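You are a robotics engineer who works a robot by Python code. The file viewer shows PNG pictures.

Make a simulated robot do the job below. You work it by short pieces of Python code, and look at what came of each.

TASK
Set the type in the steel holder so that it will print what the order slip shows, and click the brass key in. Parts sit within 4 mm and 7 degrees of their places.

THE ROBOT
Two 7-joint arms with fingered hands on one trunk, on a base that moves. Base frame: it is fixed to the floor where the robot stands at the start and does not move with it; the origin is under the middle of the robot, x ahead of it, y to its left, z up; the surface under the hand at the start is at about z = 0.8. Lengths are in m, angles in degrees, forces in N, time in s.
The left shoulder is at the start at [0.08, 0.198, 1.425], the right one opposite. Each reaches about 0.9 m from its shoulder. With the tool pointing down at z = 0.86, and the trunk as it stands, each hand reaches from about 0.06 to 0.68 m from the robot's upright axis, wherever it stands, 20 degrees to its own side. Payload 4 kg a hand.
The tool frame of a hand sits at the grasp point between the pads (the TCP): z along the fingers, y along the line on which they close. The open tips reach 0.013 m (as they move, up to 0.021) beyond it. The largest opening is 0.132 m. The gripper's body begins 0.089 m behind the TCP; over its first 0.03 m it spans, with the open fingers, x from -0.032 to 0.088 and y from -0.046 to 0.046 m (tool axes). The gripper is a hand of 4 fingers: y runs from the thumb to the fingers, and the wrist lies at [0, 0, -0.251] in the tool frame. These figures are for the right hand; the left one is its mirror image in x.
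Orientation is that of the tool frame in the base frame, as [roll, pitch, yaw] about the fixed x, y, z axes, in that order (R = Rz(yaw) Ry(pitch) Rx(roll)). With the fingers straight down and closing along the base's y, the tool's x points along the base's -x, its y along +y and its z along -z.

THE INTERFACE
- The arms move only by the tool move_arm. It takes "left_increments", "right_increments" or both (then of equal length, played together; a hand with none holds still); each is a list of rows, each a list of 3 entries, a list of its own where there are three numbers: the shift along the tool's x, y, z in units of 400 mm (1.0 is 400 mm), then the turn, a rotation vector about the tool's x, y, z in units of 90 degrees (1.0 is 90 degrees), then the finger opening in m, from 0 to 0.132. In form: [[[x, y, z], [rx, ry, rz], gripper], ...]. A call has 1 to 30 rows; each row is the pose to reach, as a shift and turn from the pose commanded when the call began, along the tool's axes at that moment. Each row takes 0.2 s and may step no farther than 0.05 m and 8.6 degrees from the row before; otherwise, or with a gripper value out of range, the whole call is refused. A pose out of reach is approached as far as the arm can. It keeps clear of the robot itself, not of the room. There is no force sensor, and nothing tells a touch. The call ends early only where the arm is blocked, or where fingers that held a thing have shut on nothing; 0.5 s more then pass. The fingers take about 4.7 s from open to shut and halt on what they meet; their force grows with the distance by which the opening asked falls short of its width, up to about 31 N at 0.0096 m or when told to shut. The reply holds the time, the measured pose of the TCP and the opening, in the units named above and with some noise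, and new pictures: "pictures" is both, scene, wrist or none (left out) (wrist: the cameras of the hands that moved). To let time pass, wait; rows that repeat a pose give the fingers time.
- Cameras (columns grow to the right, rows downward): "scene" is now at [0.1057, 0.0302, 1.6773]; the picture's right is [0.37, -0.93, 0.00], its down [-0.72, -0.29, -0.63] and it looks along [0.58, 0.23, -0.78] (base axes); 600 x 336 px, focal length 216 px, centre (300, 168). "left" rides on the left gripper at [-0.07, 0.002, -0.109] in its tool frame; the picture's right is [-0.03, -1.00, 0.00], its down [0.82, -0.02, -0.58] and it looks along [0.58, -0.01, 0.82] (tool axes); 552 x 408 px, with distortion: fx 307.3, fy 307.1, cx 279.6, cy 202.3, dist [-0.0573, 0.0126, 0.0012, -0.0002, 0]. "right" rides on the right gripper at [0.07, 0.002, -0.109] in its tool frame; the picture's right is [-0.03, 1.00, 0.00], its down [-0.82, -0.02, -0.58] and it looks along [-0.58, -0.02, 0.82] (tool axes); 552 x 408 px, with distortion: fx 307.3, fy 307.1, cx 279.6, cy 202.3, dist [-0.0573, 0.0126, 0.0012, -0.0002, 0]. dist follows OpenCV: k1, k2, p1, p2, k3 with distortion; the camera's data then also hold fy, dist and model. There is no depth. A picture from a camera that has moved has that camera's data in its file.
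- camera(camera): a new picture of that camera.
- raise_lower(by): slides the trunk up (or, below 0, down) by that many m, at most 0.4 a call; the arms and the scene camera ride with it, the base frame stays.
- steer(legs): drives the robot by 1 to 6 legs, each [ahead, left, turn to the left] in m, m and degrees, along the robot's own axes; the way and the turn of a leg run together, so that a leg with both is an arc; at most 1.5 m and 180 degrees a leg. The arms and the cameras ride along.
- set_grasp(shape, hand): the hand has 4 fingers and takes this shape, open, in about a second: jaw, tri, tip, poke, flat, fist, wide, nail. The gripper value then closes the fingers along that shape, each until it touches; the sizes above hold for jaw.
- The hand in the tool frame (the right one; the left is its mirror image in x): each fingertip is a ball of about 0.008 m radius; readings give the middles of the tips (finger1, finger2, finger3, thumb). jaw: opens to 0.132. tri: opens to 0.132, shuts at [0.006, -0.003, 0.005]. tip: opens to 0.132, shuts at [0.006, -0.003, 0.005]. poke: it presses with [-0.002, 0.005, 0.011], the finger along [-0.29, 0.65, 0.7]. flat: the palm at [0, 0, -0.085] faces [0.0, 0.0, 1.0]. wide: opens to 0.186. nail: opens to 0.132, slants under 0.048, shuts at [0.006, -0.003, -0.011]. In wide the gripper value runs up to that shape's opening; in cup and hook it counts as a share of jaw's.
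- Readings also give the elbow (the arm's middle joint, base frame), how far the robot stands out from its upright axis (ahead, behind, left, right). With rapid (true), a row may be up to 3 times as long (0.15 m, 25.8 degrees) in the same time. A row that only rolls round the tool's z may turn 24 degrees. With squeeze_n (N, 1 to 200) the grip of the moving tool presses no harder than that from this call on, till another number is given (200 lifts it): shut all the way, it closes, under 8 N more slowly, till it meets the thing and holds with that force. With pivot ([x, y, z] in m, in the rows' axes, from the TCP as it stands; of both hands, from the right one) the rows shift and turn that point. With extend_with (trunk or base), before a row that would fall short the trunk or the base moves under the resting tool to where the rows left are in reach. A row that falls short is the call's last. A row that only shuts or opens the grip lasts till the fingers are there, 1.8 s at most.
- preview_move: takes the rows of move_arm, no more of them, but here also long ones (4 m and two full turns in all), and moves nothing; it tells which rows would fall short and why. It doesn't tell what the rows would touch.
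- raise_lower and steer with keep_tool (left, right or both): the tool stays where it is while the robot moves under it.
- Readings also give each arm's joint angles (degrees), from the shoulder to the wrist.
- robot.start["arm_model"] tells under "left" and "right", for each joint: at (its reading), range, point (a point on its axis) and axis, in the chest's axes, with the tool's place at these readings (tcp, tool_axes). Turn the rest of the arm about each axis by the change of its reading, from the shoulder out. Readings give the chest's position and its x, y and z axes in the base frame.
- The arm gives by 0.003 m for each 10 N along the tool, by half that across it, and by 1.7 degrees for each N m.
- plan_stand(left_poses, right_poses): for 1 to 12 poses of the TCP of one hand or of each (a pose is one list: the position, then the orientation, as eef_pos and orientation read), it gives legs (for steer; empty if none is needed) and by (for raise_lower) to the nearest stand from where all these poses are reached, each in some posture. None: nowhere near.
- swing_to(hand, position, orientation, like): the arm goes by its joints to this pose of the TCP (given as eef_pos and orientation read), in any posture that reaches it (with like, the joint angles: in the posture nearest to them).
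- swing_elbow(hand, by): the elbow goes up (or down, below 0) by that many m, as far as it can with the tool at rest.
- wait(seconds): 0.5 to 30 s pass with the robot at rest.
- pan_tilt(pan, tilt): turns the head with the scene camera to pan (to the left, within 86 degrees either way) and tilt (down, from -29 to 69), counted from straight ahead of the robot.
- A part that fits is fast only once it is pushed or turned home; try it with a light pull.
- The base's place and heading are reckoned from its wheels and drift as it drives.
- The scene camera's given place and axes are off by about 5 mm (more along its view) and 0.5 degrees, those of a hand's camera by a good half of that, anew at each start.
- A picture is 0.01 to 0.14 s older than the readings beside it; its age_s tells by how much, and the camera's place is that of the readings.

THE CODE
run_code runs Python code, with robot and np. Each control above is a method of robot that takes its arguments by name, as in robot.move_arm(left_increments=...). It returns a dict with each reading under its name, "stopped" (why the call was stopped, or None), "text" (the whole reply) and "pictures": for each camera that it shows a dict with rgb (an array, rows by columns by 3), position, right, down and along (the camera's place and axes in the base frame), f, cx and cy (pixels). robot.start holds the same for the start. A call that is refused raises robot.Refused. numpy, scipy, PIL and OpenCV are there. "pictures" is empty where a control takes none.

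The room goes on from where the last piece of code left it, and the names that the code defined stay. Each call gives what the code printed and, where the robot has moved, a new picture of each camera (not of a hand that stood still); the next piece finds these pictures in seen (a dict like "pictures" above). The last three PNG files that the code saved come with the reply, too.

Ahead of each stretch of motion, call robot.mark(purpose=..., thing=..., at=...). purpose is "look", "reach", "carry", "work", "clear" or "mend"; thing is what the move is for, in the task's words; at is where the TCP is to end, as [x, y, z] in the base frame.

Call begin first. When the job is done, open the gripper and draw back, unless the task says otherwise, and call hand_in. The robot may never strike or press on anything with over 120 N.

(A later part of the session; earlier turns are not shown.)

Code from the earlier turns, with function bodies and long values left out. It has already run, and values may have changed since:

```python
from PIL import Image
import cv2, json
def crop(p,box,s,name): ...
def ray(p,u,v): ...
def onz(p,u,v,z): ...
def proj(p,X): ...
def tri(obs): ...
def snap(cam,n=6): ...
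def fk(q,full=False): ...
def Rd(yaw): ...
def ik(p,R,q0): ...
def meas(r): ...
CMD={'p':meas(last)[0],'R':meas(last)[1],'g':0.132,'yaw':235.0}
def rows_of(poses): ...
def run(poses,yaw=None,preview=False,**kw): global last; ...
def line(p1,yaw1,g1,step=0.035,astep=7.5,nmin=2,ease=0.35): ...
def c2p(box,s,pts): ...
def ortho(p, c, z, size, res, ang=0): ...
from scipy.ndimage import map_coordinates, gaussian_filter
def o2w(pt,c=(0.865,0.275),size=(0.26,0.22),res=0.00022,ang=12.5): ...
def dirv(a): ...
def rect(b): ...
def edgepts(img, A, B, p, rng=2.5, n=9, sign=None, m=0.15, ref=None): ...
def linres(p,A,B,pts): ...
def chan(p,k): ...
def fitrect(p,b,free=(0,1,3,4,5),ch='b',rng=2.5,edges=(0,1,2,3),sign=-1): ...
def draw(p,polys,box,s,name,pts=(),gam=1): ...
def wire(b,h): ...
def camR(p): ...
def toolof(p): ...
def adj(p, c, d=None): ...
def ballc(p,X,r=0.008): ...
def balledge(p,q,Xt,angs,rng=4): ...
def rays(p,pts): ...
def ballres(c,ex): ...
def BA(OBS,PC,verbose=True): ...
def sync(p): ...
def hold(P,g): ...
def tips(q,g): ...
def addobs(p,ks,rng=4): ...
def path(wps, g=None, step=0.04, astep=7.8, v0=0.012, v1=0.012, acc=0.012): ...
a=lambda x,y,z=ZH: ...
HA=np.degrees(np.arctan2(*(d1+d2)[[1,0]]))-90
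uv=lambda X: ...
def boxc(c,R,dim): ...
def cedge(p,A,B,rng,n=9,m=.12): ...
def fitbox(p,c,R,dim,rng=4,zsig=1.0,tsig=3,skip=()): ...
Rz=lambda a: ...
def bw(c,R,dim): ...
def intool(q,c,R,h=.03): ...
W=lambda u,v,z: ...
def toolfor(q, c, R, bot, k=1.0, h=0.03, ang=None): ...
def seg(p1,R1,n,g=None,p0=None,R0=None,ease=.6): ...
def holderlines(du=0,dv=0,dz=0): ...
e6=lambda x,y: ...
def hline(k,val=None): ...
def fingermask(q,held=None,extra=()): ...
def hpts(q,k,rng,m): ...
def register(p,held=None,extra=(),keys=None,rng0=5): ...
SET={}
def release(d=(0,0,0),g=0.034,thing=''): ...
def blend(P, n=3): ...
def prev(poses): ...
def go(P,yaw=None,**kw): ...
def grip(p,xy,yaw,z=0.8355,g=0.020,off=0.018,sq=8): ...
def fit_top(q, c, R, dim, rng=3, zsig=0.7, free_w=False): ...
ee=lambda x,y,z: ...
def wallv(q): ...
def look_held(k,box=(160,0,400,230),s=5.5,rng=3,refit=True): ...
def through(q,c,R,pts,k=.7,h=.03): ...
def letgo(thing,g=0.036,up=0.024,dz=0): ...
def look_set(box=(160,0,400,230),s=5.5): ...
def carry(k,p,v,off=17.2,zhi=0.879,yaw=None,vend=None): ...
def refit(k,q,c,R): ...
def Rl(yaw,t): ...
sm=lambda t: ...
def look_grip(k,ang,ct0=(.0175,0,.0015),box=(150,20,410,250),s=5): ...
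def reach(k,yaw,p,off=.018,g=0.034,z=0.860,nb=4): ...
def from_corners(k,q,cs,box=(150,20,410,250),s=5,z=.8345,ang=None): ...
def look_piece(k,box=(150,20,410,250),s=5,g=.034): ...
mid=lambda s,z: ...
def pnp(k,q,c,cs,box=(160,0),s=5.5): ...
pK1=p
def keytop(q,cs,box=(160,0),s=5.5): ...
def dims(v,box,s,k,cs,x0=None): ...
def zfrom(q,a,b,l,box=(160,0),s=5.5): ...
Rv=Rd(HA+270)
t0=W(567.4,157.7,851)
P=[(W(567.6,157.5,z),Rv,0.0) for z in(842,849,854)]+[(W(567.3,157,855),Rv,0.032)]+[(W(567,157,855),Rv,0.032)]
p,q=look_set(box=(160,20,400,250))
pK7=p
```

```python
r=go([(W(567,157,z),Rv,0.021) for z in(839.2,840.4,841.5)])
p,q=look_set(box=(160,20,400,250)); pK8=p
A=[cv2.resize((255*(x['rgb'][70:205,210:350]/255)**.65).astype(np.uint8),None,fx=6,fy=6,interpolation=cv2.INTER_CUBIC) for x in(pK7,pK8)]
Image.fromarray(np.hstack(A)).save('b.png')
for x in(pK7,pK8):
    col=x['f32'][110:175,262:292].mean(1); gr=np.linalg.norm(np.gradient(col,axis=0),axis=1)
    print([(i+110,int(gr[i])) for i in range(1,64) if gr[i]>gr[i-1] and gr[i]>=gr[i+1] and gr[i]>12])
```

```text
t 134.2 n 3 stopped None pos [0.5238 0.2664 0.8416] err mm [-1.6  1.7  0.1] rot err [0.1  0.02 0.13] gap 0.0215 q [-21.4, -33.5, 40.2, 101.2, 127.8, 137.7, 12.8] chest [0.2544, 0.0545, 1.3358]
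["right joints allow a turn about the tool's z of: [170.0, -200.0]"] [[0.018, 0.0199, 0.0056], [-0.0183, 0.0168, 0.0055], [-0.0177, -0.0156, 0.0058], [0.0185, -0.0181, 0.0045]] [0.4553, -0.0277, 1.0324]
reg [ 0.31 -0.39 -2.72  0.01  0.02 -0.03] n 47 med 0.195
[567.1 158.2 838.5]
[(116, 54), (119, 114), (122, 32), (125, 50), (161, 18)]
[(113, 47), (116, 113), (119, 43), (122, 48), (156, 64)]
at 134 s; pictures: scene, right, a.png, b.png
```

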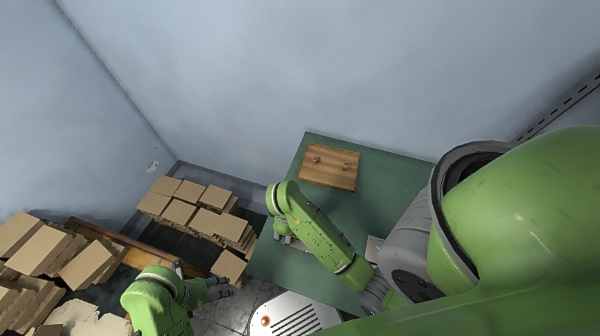

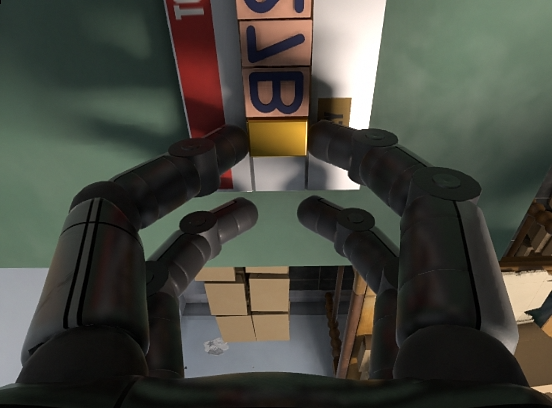

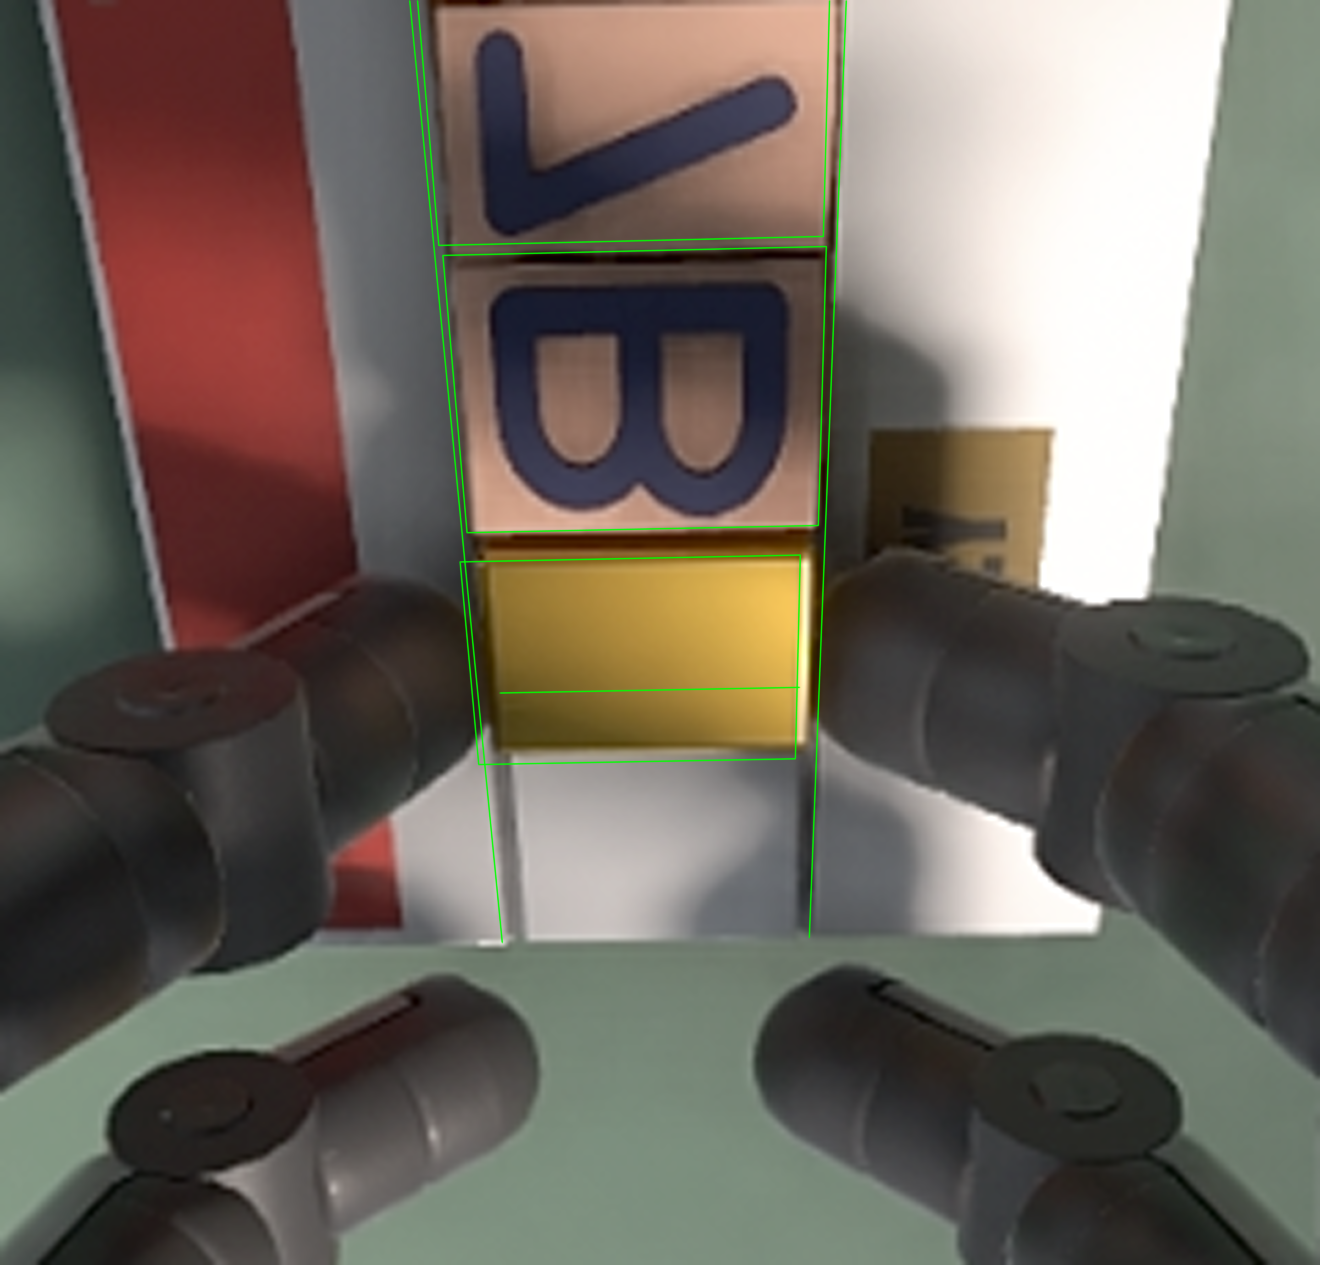

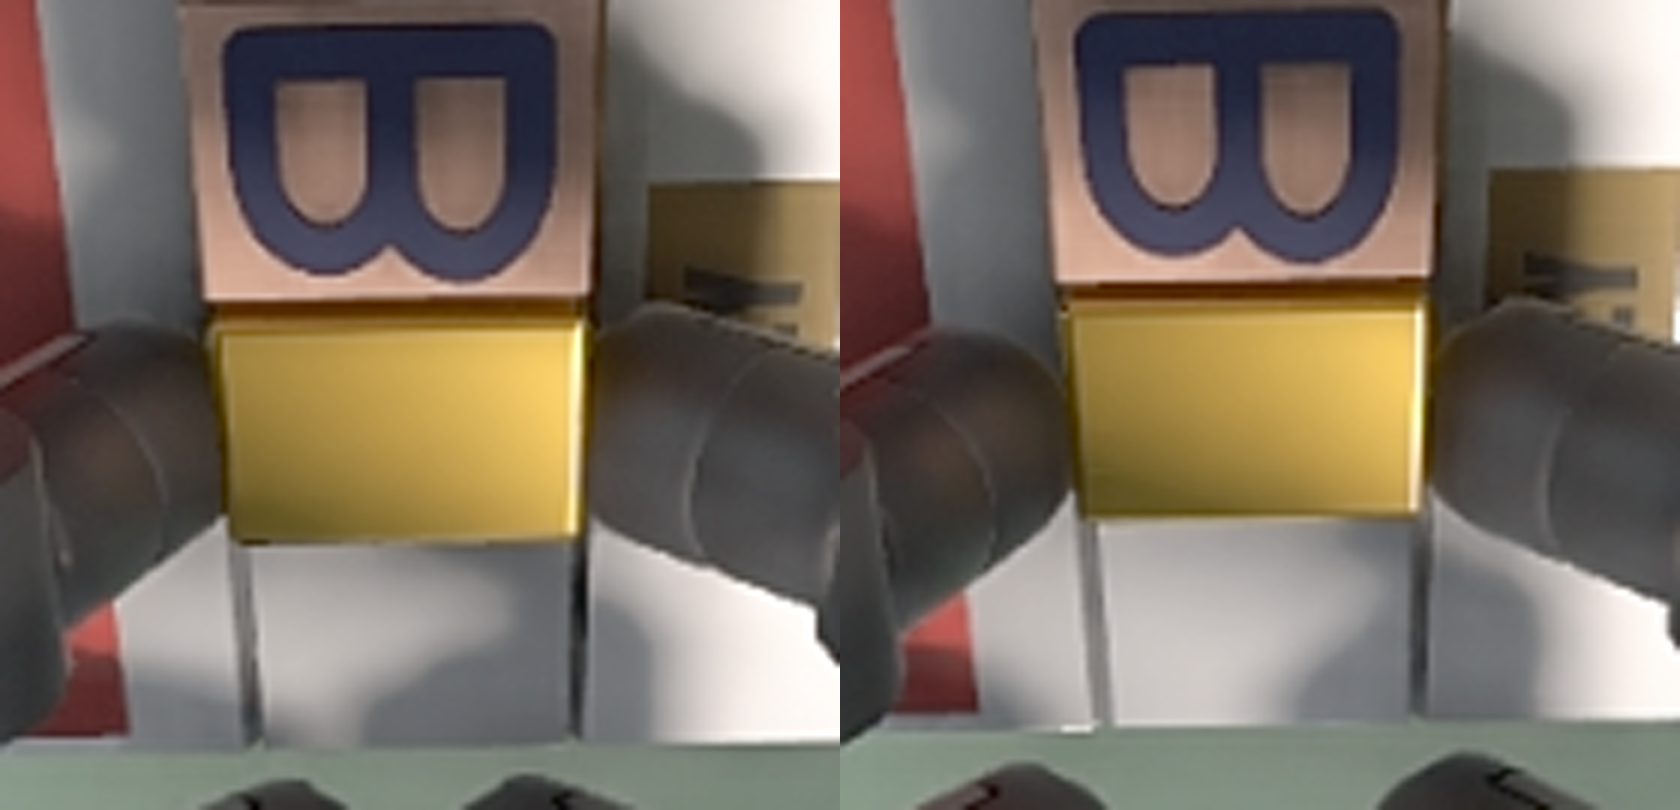

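```python
r=go([(W(567,157,841.5),Rv,0.028),(W(567,157,839),Rv,0.028),(W(567,157,837.2),Rv,0.028),(W(567,157,837.2),Rv,0.018)],squeeze_n=12)
pK9,q=look_set(box=(160,20,400,250))
r=go([(W(567,157,z),Rv,0.018) for z in(838.1,839,839.9)])
pK10,q=look_set(box=(160,20,400,250))
A=[cv2.resize((255*(x['rgb'][70:205,210:350]/255)**.65).astype(np.uint8),None,fx=6,fy=6,interpolation=cv2.INTER_CUBIC) for x in(pK9,pK10)]
Image.fromarray(np.hstack(A)).save('b.png')
for x in(pK1,pK7,pK8,pK9,pK10):
    col=x['f32'][110:175,262:292].mean(1); gr=np.linalg.norm(np.gradient(col,axis=0),axis=1)
    print([(round(float(i+110+.5*(gr[i-1]-gr[i+1])/(gr[i-1]-2*gr[i]+gr[i+1])),1),int(gr[i])) for i in range(1,64) if gr[i]>gr[i-1] and gr[i]>=gr[i+1] and gr[i]>12])
```

```text
t 136.5 n 4 stopped None pos [0.5236 0.2667 0.8367] err mm [-1.8  2.  -0.5] rot err [0.08 0.12 0.13] gap 0.0203 q [-21.2, -33.1, 39.4, 101.0, 128.6, 136.8, 13.3] chest [0.2541, 0.0546, 1.3358]
["right joints allow a turn about the tool's z of: [160.0, -200.0]"] [[0.0182, 0.0195, 0.0045], [-0.0178, 0.0069, -0.0001], [-0.0181, -0.0058, -0.0004], [0.0185, -0.0167, 0.0042]] [0.454, -0.0278, 1.029]
reg [ 0.84 -0.51 -1.86 -0.02 -0.01  0.  ] n 35 med 0.165
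[567.8 157.8 835.7]
t 137.6 n 3 stopped None pos [0.5251 0.2659 0.8402] err mm [-0.3  1.2  0.3] rot err [0.2  0.04 0.13] gap 0.0213 q [-21.2, -33.4, 39.8, 101.3, 128.3, 137.2, 13.0] chest [0.2544, 0.0546, 1.3358]
["right joints allow a turn about the tool's z of: [170.0, -200.0]"] [[0.0183, 0.0181, 0.0043], [-0.0183, 0.0081, 0.0007], [-0.018, -0.0068, 0.0016], [0.0184, -0.0178, 0.0036]] [0.454, -0.0282, 1.0338]
reg [ 1.08 -0.59 -2.73 -0.03  0.   -0.01] n 44 med 0.21
[567.8 157.3 837.8]
[(114.4, 28), (117.9, 50), (126.7, 43), (163.5, 25)]
[(115.8, 54), (119.0, 114), (122.4, 32), (124.8, 50), (160.6, 18)]
[(112.6, 47), (116.2, 113), (119.4, 43), (121.9, 48), (155.8, 64)]
[(116.1, 51), (119.7, 108), (123.1, 38), (125.4, 47), (160.8, 17)]
[(115.3, 52), (118.8, 113), (122.3, 25), (124.7, 50), (160.4, 34)]
at 138 s; pictures: scene, a.png, b.png
```

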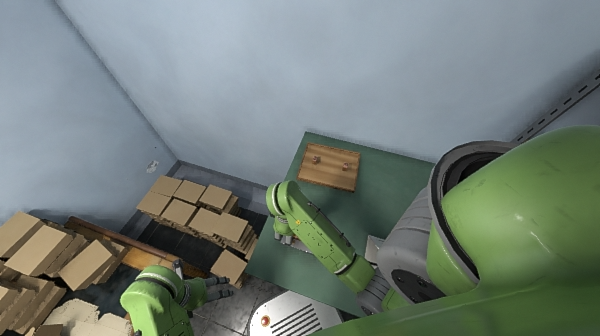

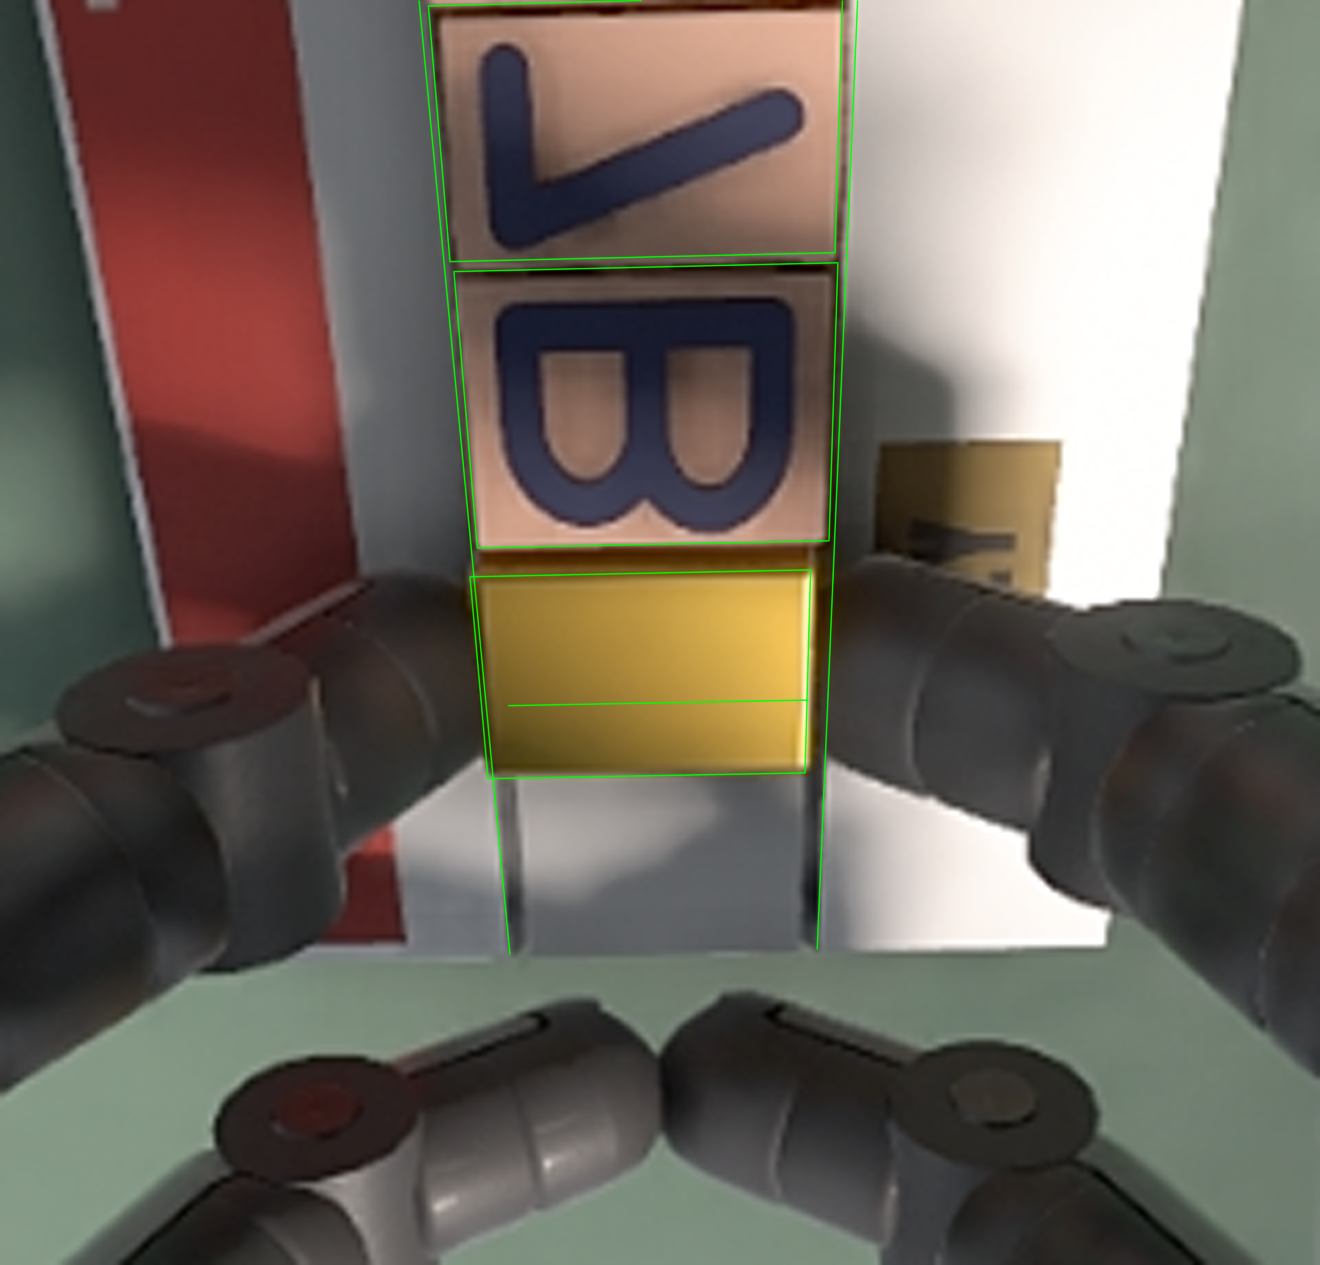

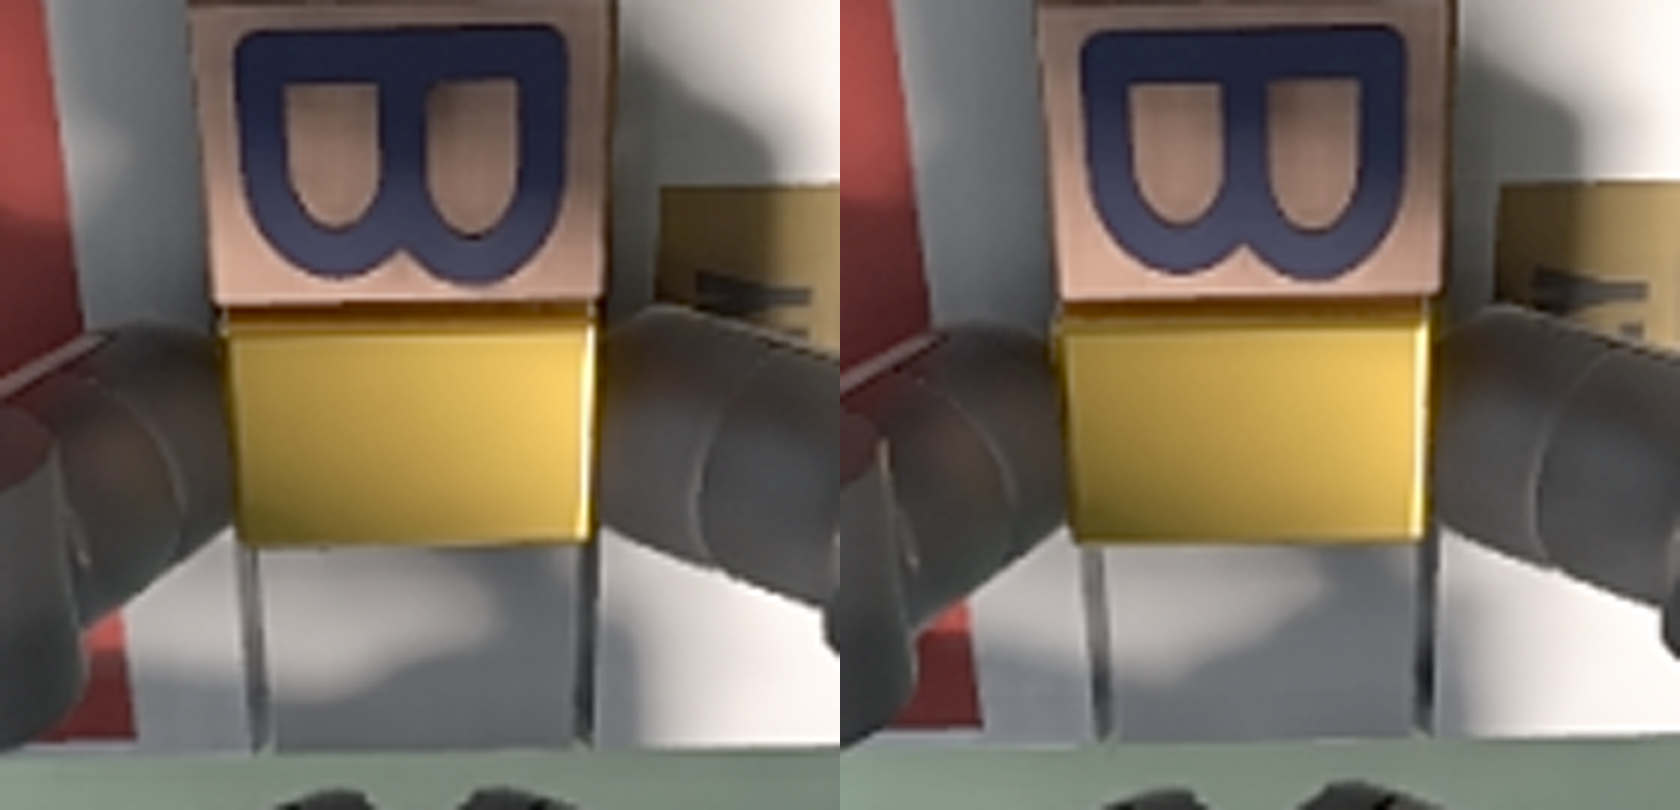

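```python
def prof(x,r0,r1):
    row=x['f32'][r0:r1,235:320].mean(0); f=cv2.resize(row[None],(85*10,1),interpolation=cv2.INTER_CUBIC)[0]; return f
def peaks(f,th):
    gr=np.linalg.norm(np.gradient(gaussian_filter(f,(3,0)),axis=0),axis=1)*10
    return [(round(235+(i+.5)/10-.5,1),int(gr[i])) for i in range(1,len(gr)-1) if gr[i]>gr[i-1] and gr[i]>=gr[i+1] and gr[i]>th]
for x,o in((pK7,0),(pK8,-3),(pK9,1),(pK10,0)):
    print('B letter',peaks(prof(x,78+o//2,81+o//2),15))
    print('key',peaks(prof(x,130+o,136+o),12))
    print('key',peaks(prof(x,148+o,154+o),12)); print()
A=[cv2.resize((255*(x['rgb'][110:170,235:320]/255)**.6).astype(np.uint8),None,fx=12,fy=12,interpolation=cv2.INTER_CUBIC) for x in(pK9,pK10)]
Image.fromarray(np.vstack(A)).save('b.png')
```

```text
B letter [(239.6, 19), (246.4, 55), (302.4, 39), (308.6, 27), (310.6, 21), (317.1, 22), (317.9, 22)]
key [(244.8, 17), (246.6, 68), (303.2, 12), (304.6, 82), (306.6, 265), (308.8, 13)]
key [(235.4, 12), (246.2, 16), (247.8, 43), (304.4, 119), (305.9, 206), (307.8, 23)]

B letter [(241.3, 23), (242.6, 42), (248.4, 87), (249.8, 16), (303.1, 32), (309.2, 27), (310.9, 26), (316.2, 22), (316.8, 22)]
key [(246.4, 23), (247.3, 17), (248.7, 65), (305.4, 129), (306.6, 256)]
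key [(249.9, 28), (303.2, 16), (304.4, 126), (306.4, 222), (307.9, 20)]

B letter [(241.4, 30), (248.4, 68), (304.4, 38), (310.9, 41), (312.6, 50), (316.9, 15), (318.1, 17)]
key [(248.3, 64), (305.2, 15), (306.4, 111), (308.4, 279), (309.9, 15)]
key [(238.4, 15), (240.6, 12), (249.7, 34), (306.4, 166), (307.6, 306), (309.6, 20)]

B letter [(242.7, 20), (249.4, 79), (304.2, 36), (310.4, 51), (312.4, 50), (316.9, 20), (317.9, 17)]
key [(247.4, 87), (248.8, 17), (304.2, 15), (305.4, 114), (307.4, 229)]
key [(249.1, 27), (305.2, 132), (306.6, 266), (308.8, 20)]
at 138 s; pictures: b.png
```

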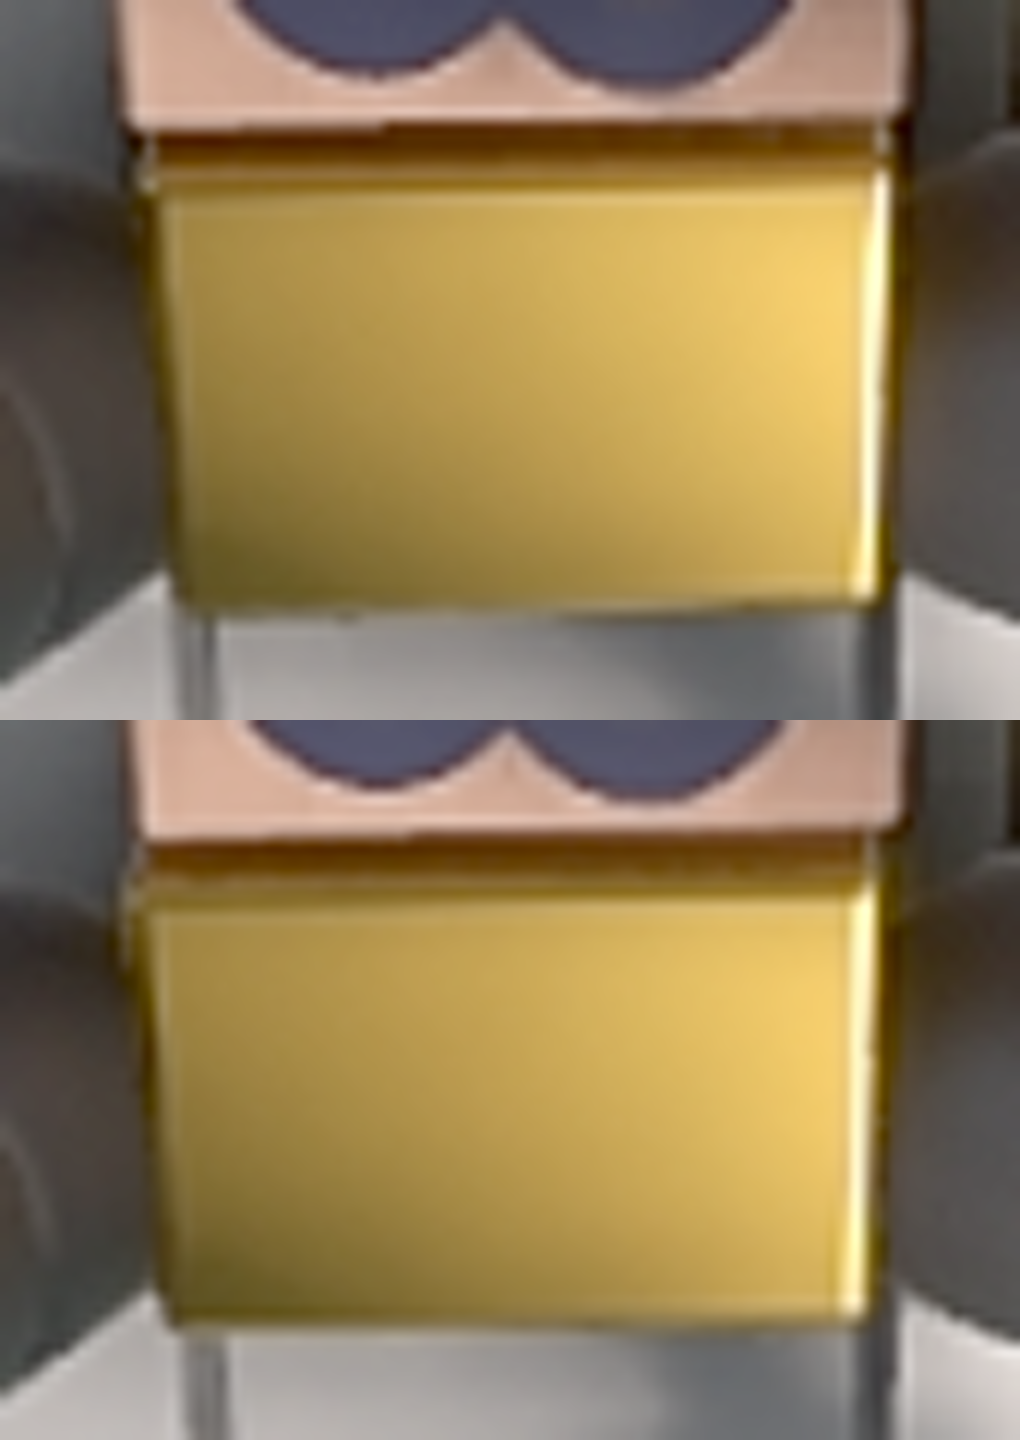

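```python
robot.mark(purpose="mend",thing="brass key",at=[float(x) for x in W(567,157,858)])
r=go([(W(567,157,838),Rv,0.018),(W(567,157,838),Rv,0.029)])
r=go([(W(567,157,838),Rv,0.021)],squeeze_n=6)
pK11,q=look_set(box=(160,20,400,250))
r=go([(W(567,157,z),Rv,0.021) for z in(839.2,840.4,841.5,843)])
pK12,q=look_set(box=(160,20,400,250))
def pair(a,b):
    A=[cv2.resize((255*(x['rgb'][70:205,210:350]/255)**.65).astype(np.uint8),None,fx=6,fy=6,interpolation=cv2.INTER_CUBIC) for x in(a,b)]
    Image.fromarray(np.hstack(A)).save('b.png')
    for x in(a,b):
        col=x['f32'][105:175,262:292].mean(1); gr=np.linalg.norm(np.gradient(col,axis=0),axis=1)
        print([(round(float(i+105+.5*(gr[i-1]-gr[i+1])/(gr[i-1]-2*gr[i]+gr[i+1])),1),int(gr[i])) for i in range(1,69) if gr[i]>gr[i-1] and gr[i]>=gr[i+1] and gr[i]>12],'key',peaks(prof(x,130,136),25))
pair(pK11,pK12)
```

```text
t 139.3 n 2 stopped None pos [0.525  0.2661 0.8384] err mm [-0.4  1.4  0.4] rot err [0.1  0.02 0.13] gap 0.0299 q [-21.2, -33.2, 39.6, 101.2, 128.4, 137.0, 13.1] chest [0.2546, 0.0546, 1.3358]
["right joints allow a turn about the tool's z of: [160.0, -200.0]"] [[0.0177, 0.0216, 0.0055], [-0.018, 0.0206, 0.0045], [-0.0175, -0.0207, 0.0047], [0.0191, -0.0215, 0.0062]] [0.454, -0.0282, 1.0338]
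t 140.6 n 1 stopped None pos [0.5247 0.2663 0.8383] err mm [-0.7  1.6  0.3] rot err [0.1  0.02 0.13] gap 0.0204 q [-21.2, -33.1, 39.5, 101.1, 128.4, 136.9, 13.2] chest [0.2543, 0.0545, 1.3358]
["right joints allow a turn about the tool's z of: [160.0, -200.0]"] [[0.0181, 0.018, 0.0051], [-0.0186, 0.0098, 0.0019], [-0.0173, -0.01, 0.0017], [0.0194, -0.0183, 0.0042]] [0.4522, -0.03, 1.0315]
reg [ 1.08 -0.88 -2.2  -0.03 -0.    0.  ] n 40 med 0.185
[568.  157.8 836.5]
t 141.9 n 4 stopped None pos [0.5249 0.2657 0.8431] err mm [-0.5  1.   0.1] rot err [0.2  0.04 0.23] gap 0.0198 q [-21.2, -33.6, 40.5, 101.3, 127.6, 138.0, 12.3] chest [0.2545, 0.0546, 1.3358]
["right joints allow a turn about the tool's z of: [170.0, -200.0]"] [[0.0184, 0.0189, 0.005], [-0.018, 0.0153, 0.004], [-0.0176, -0.0142, 0.0044], [0.0188, -0.0195, 0.0051]] [0.4523, -0.0259, 1.0337]
reg [ 1.73 -0.17 -1.41 -0.03 -0.   -0.  ] n 46 med 0.175
[568.1 157.3 841.2]
[(115.0, 52), (118.7, 110), (123.0, 41), (126.1, 42), (161.3, 39)] key [(245.9, 57), (304.4, 132), (306.2, 187)]
[(112.0, 44), (115.9, 104), (122.6, 40), (159.0, 67)] key [(245.1, 43), (303.1, 116), (304.6, 223)]
at 142 s; pictures: scene, right, a.png, b.png
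```

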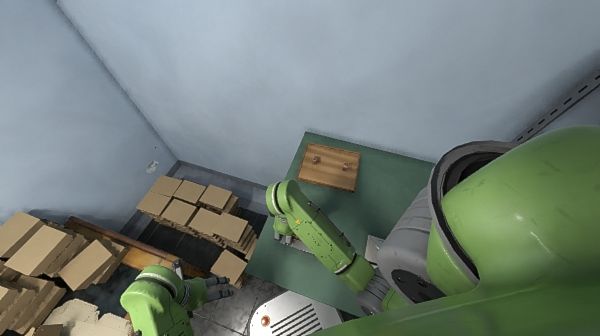

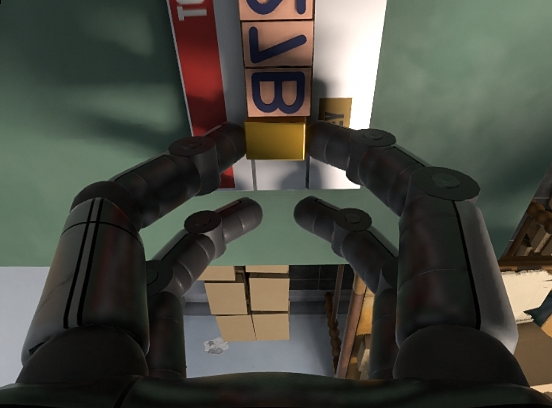

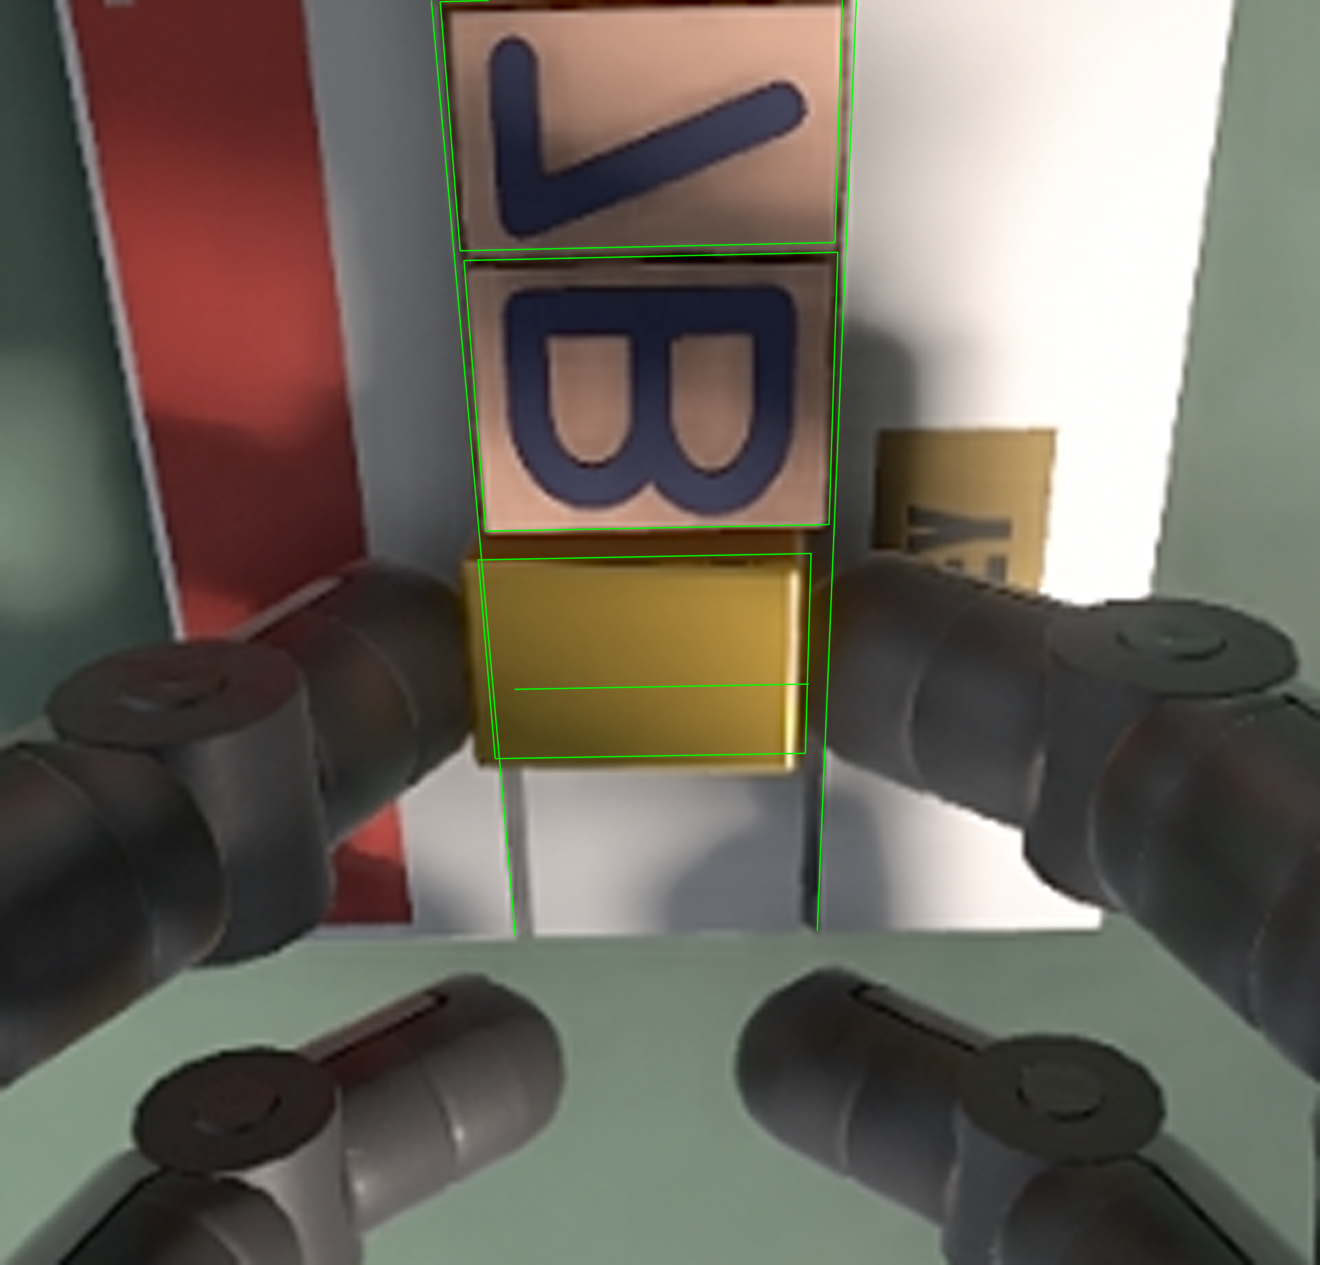

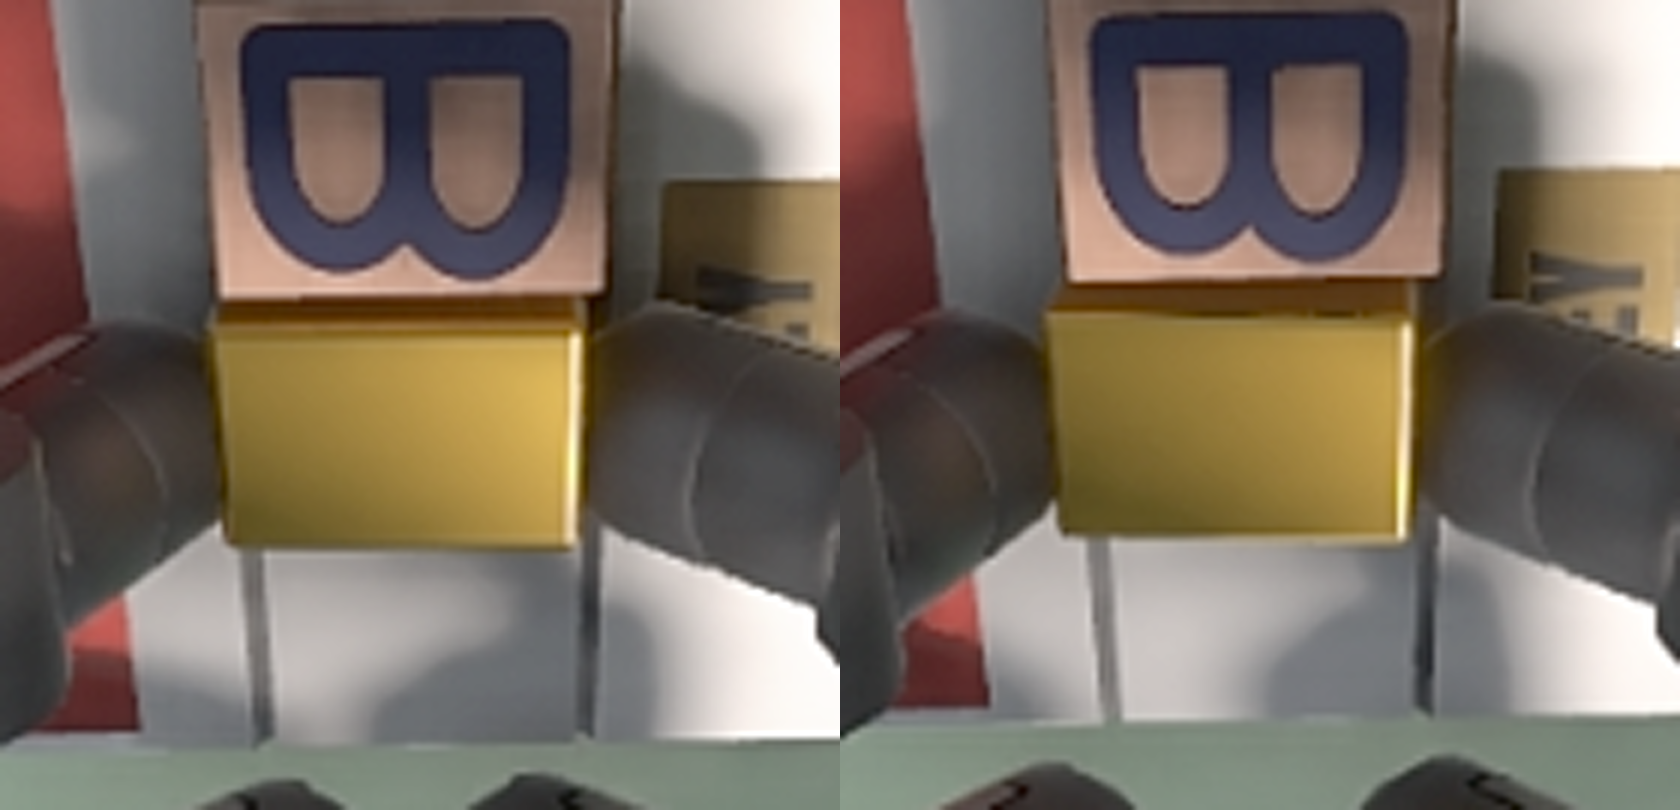

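```python
r=go([(W(566.2,157,z),Rv,0.018) for z in(845,849,854,858,860)],squeeze_n=10)
p,q=look_set(box=(160,0,400,230)); draw(q,[],(160,0,400,230),5.5,'a.png',gam=.7)
```

```text
t 143.4 n 5 stopped None pos [0.5245 0.2676 0.8588] err mm [-0.1  3.  -1.2] rot err [0.1  0.02 0.13] gap 0.0178 q [-21.5, -35.1, 44.2, 101.3, 124.3, 142.5, 9.3] chest [0.2546, 0.0547, 1.3358]
["right joints allow a turn about the tool's z of: [180.0, -200.0]"] [[0.0181, 0.0196, 0.0071], [-0.0184, 0.0119, 0.0044], [-0.0184, -0.0122, 0.0043], [0.0188, -0.0179, 0.0056]] [0.4555, -0.0271, 1.0403]
reg [ 1.11 -0.86 -0.94 -0.03  0.01 -0.05] n 55 med 0.205
[566.8 158.2 858. ]
at 143 s; pictures: scene, right, a.png
```

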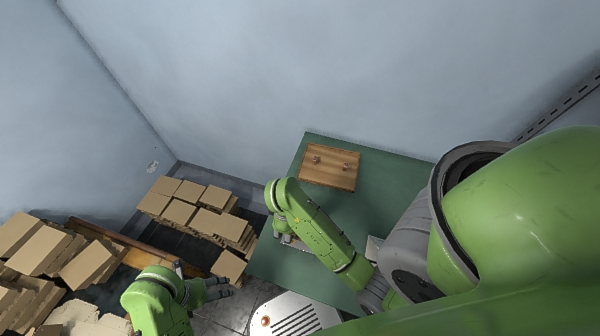

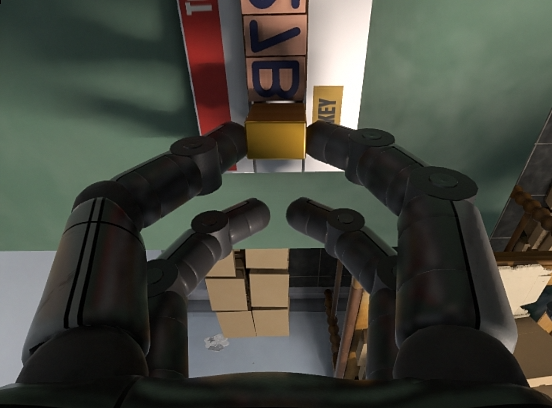

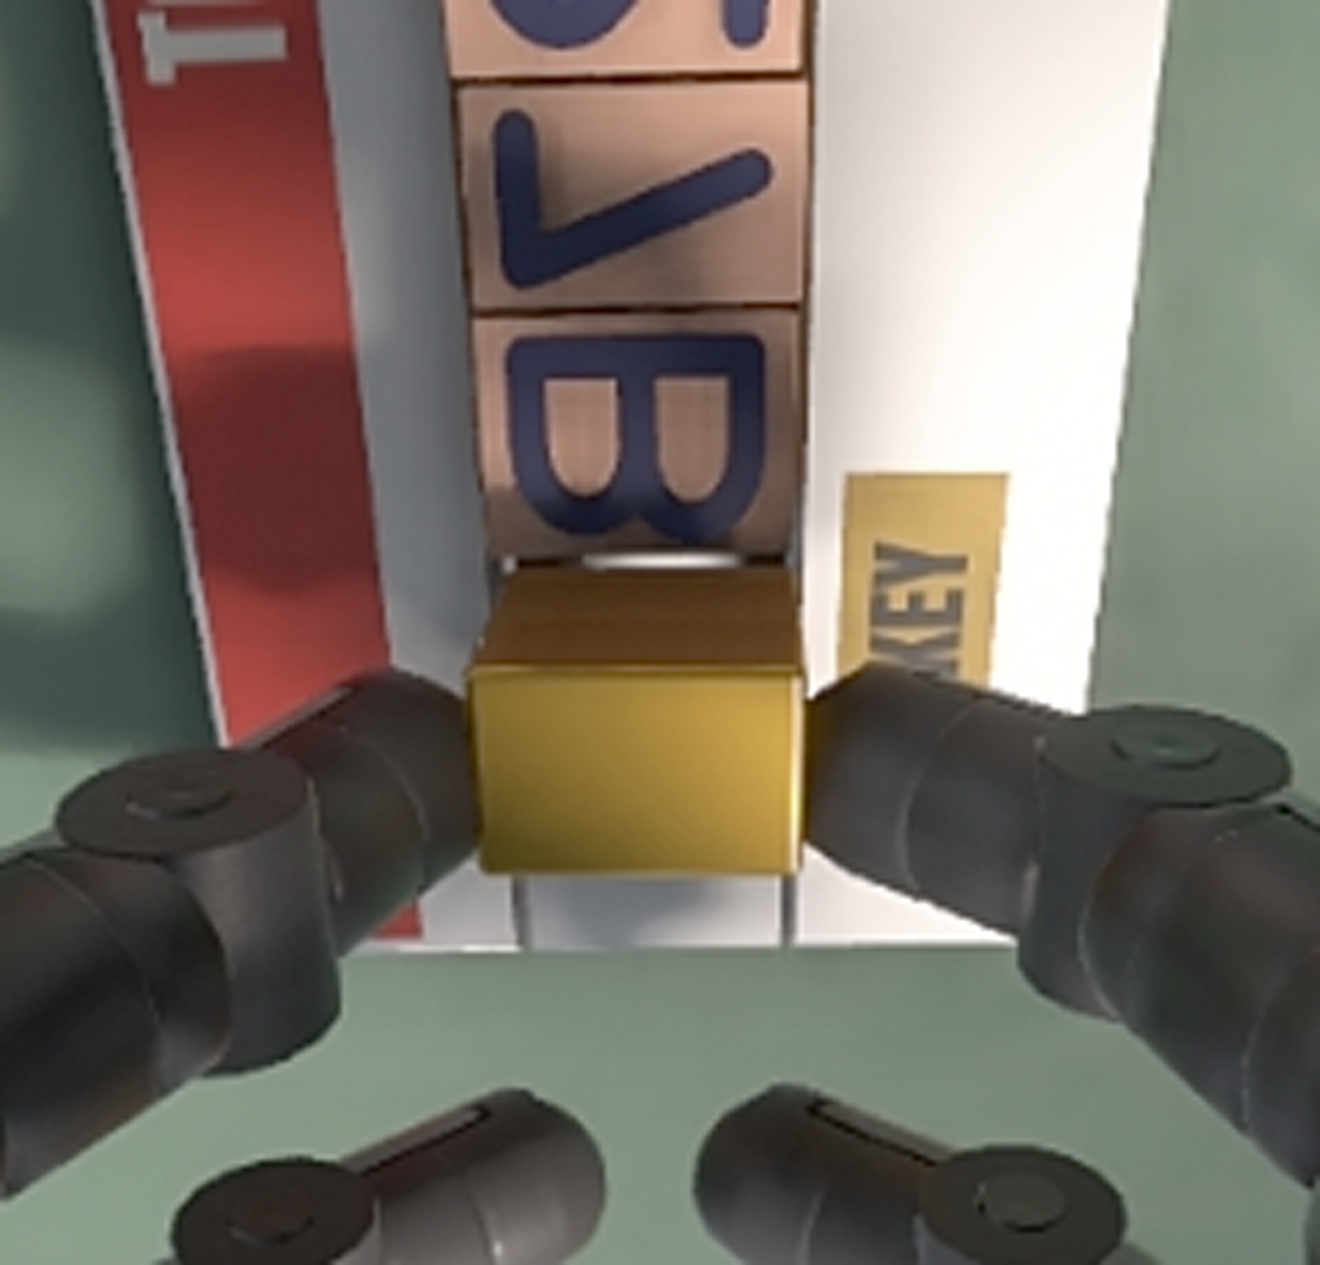

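```python
c,R=pnp('K',q,q['tp']+q['tR']@np.array([.0185,0,.005]),[(468,668),(805,670),(481,874),(802,877),(514,569),(796,567)])
print(uv(CMD['p']),uv(q['tp']))
```

```text
[1, 2, 0, 3, 5, 6] [566.9 139.8 853.1] [565.9 141.3 825.1] (array([18.4,  0. ,  4.9]), array([17. ,  1. , 32.9]), array([ 2.9,  2.1, 10.9])) 0.47
[566.2 157.  860. ] [566.8 158.2 858. ]
at 143 s; pictures: none, as the robot has not moved
```

```python
CMD['p'],CMD['R']=q['tp']+[0,0,.0008],q['tR']
robot.mark(purpose="mend",thing="brass key",at=[float(x) for x in W(567,158,838.5)])
r=go(through(q,c,R,[(566.85,138.7,819.5,3),(566.85,138.7,813,2),(566.85,139.2,805.8,3)],k=.7,h=.028))
p,q=look_set(box=(160,20,400,250))
```

```text
t 145.5 n 8 stopped None pos [0.524  0.2654 0.8404] err mm [-1.2  0.4  2.3] rot err [ 0.22 -0.19  0.12] gap 0.0176 q [-23.6, -33.1, 40.9, 99.6, 124.4, 139.0, 12.7] chest [0.2544, 0.0547, 1.3358]
["right joints allow a turn about the tool's z of: [170.0, -200.0]"] [[0.0181, 0.0196, 0.0071], [-0.0184, 0.0119, 0.0044], [-0.0184, -0.0122, 0.0043], [0.0188, -0.0179, 0.0056]] [0.4595, -0.0243, 1.0327]
reg [ 1.49 -0.17 -3.42 -0.02 -0.   -0.  ] n 34 med 0.135
[567.2 157.6 837.8]
at 146 s; pictures: scene, right, a.png
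```

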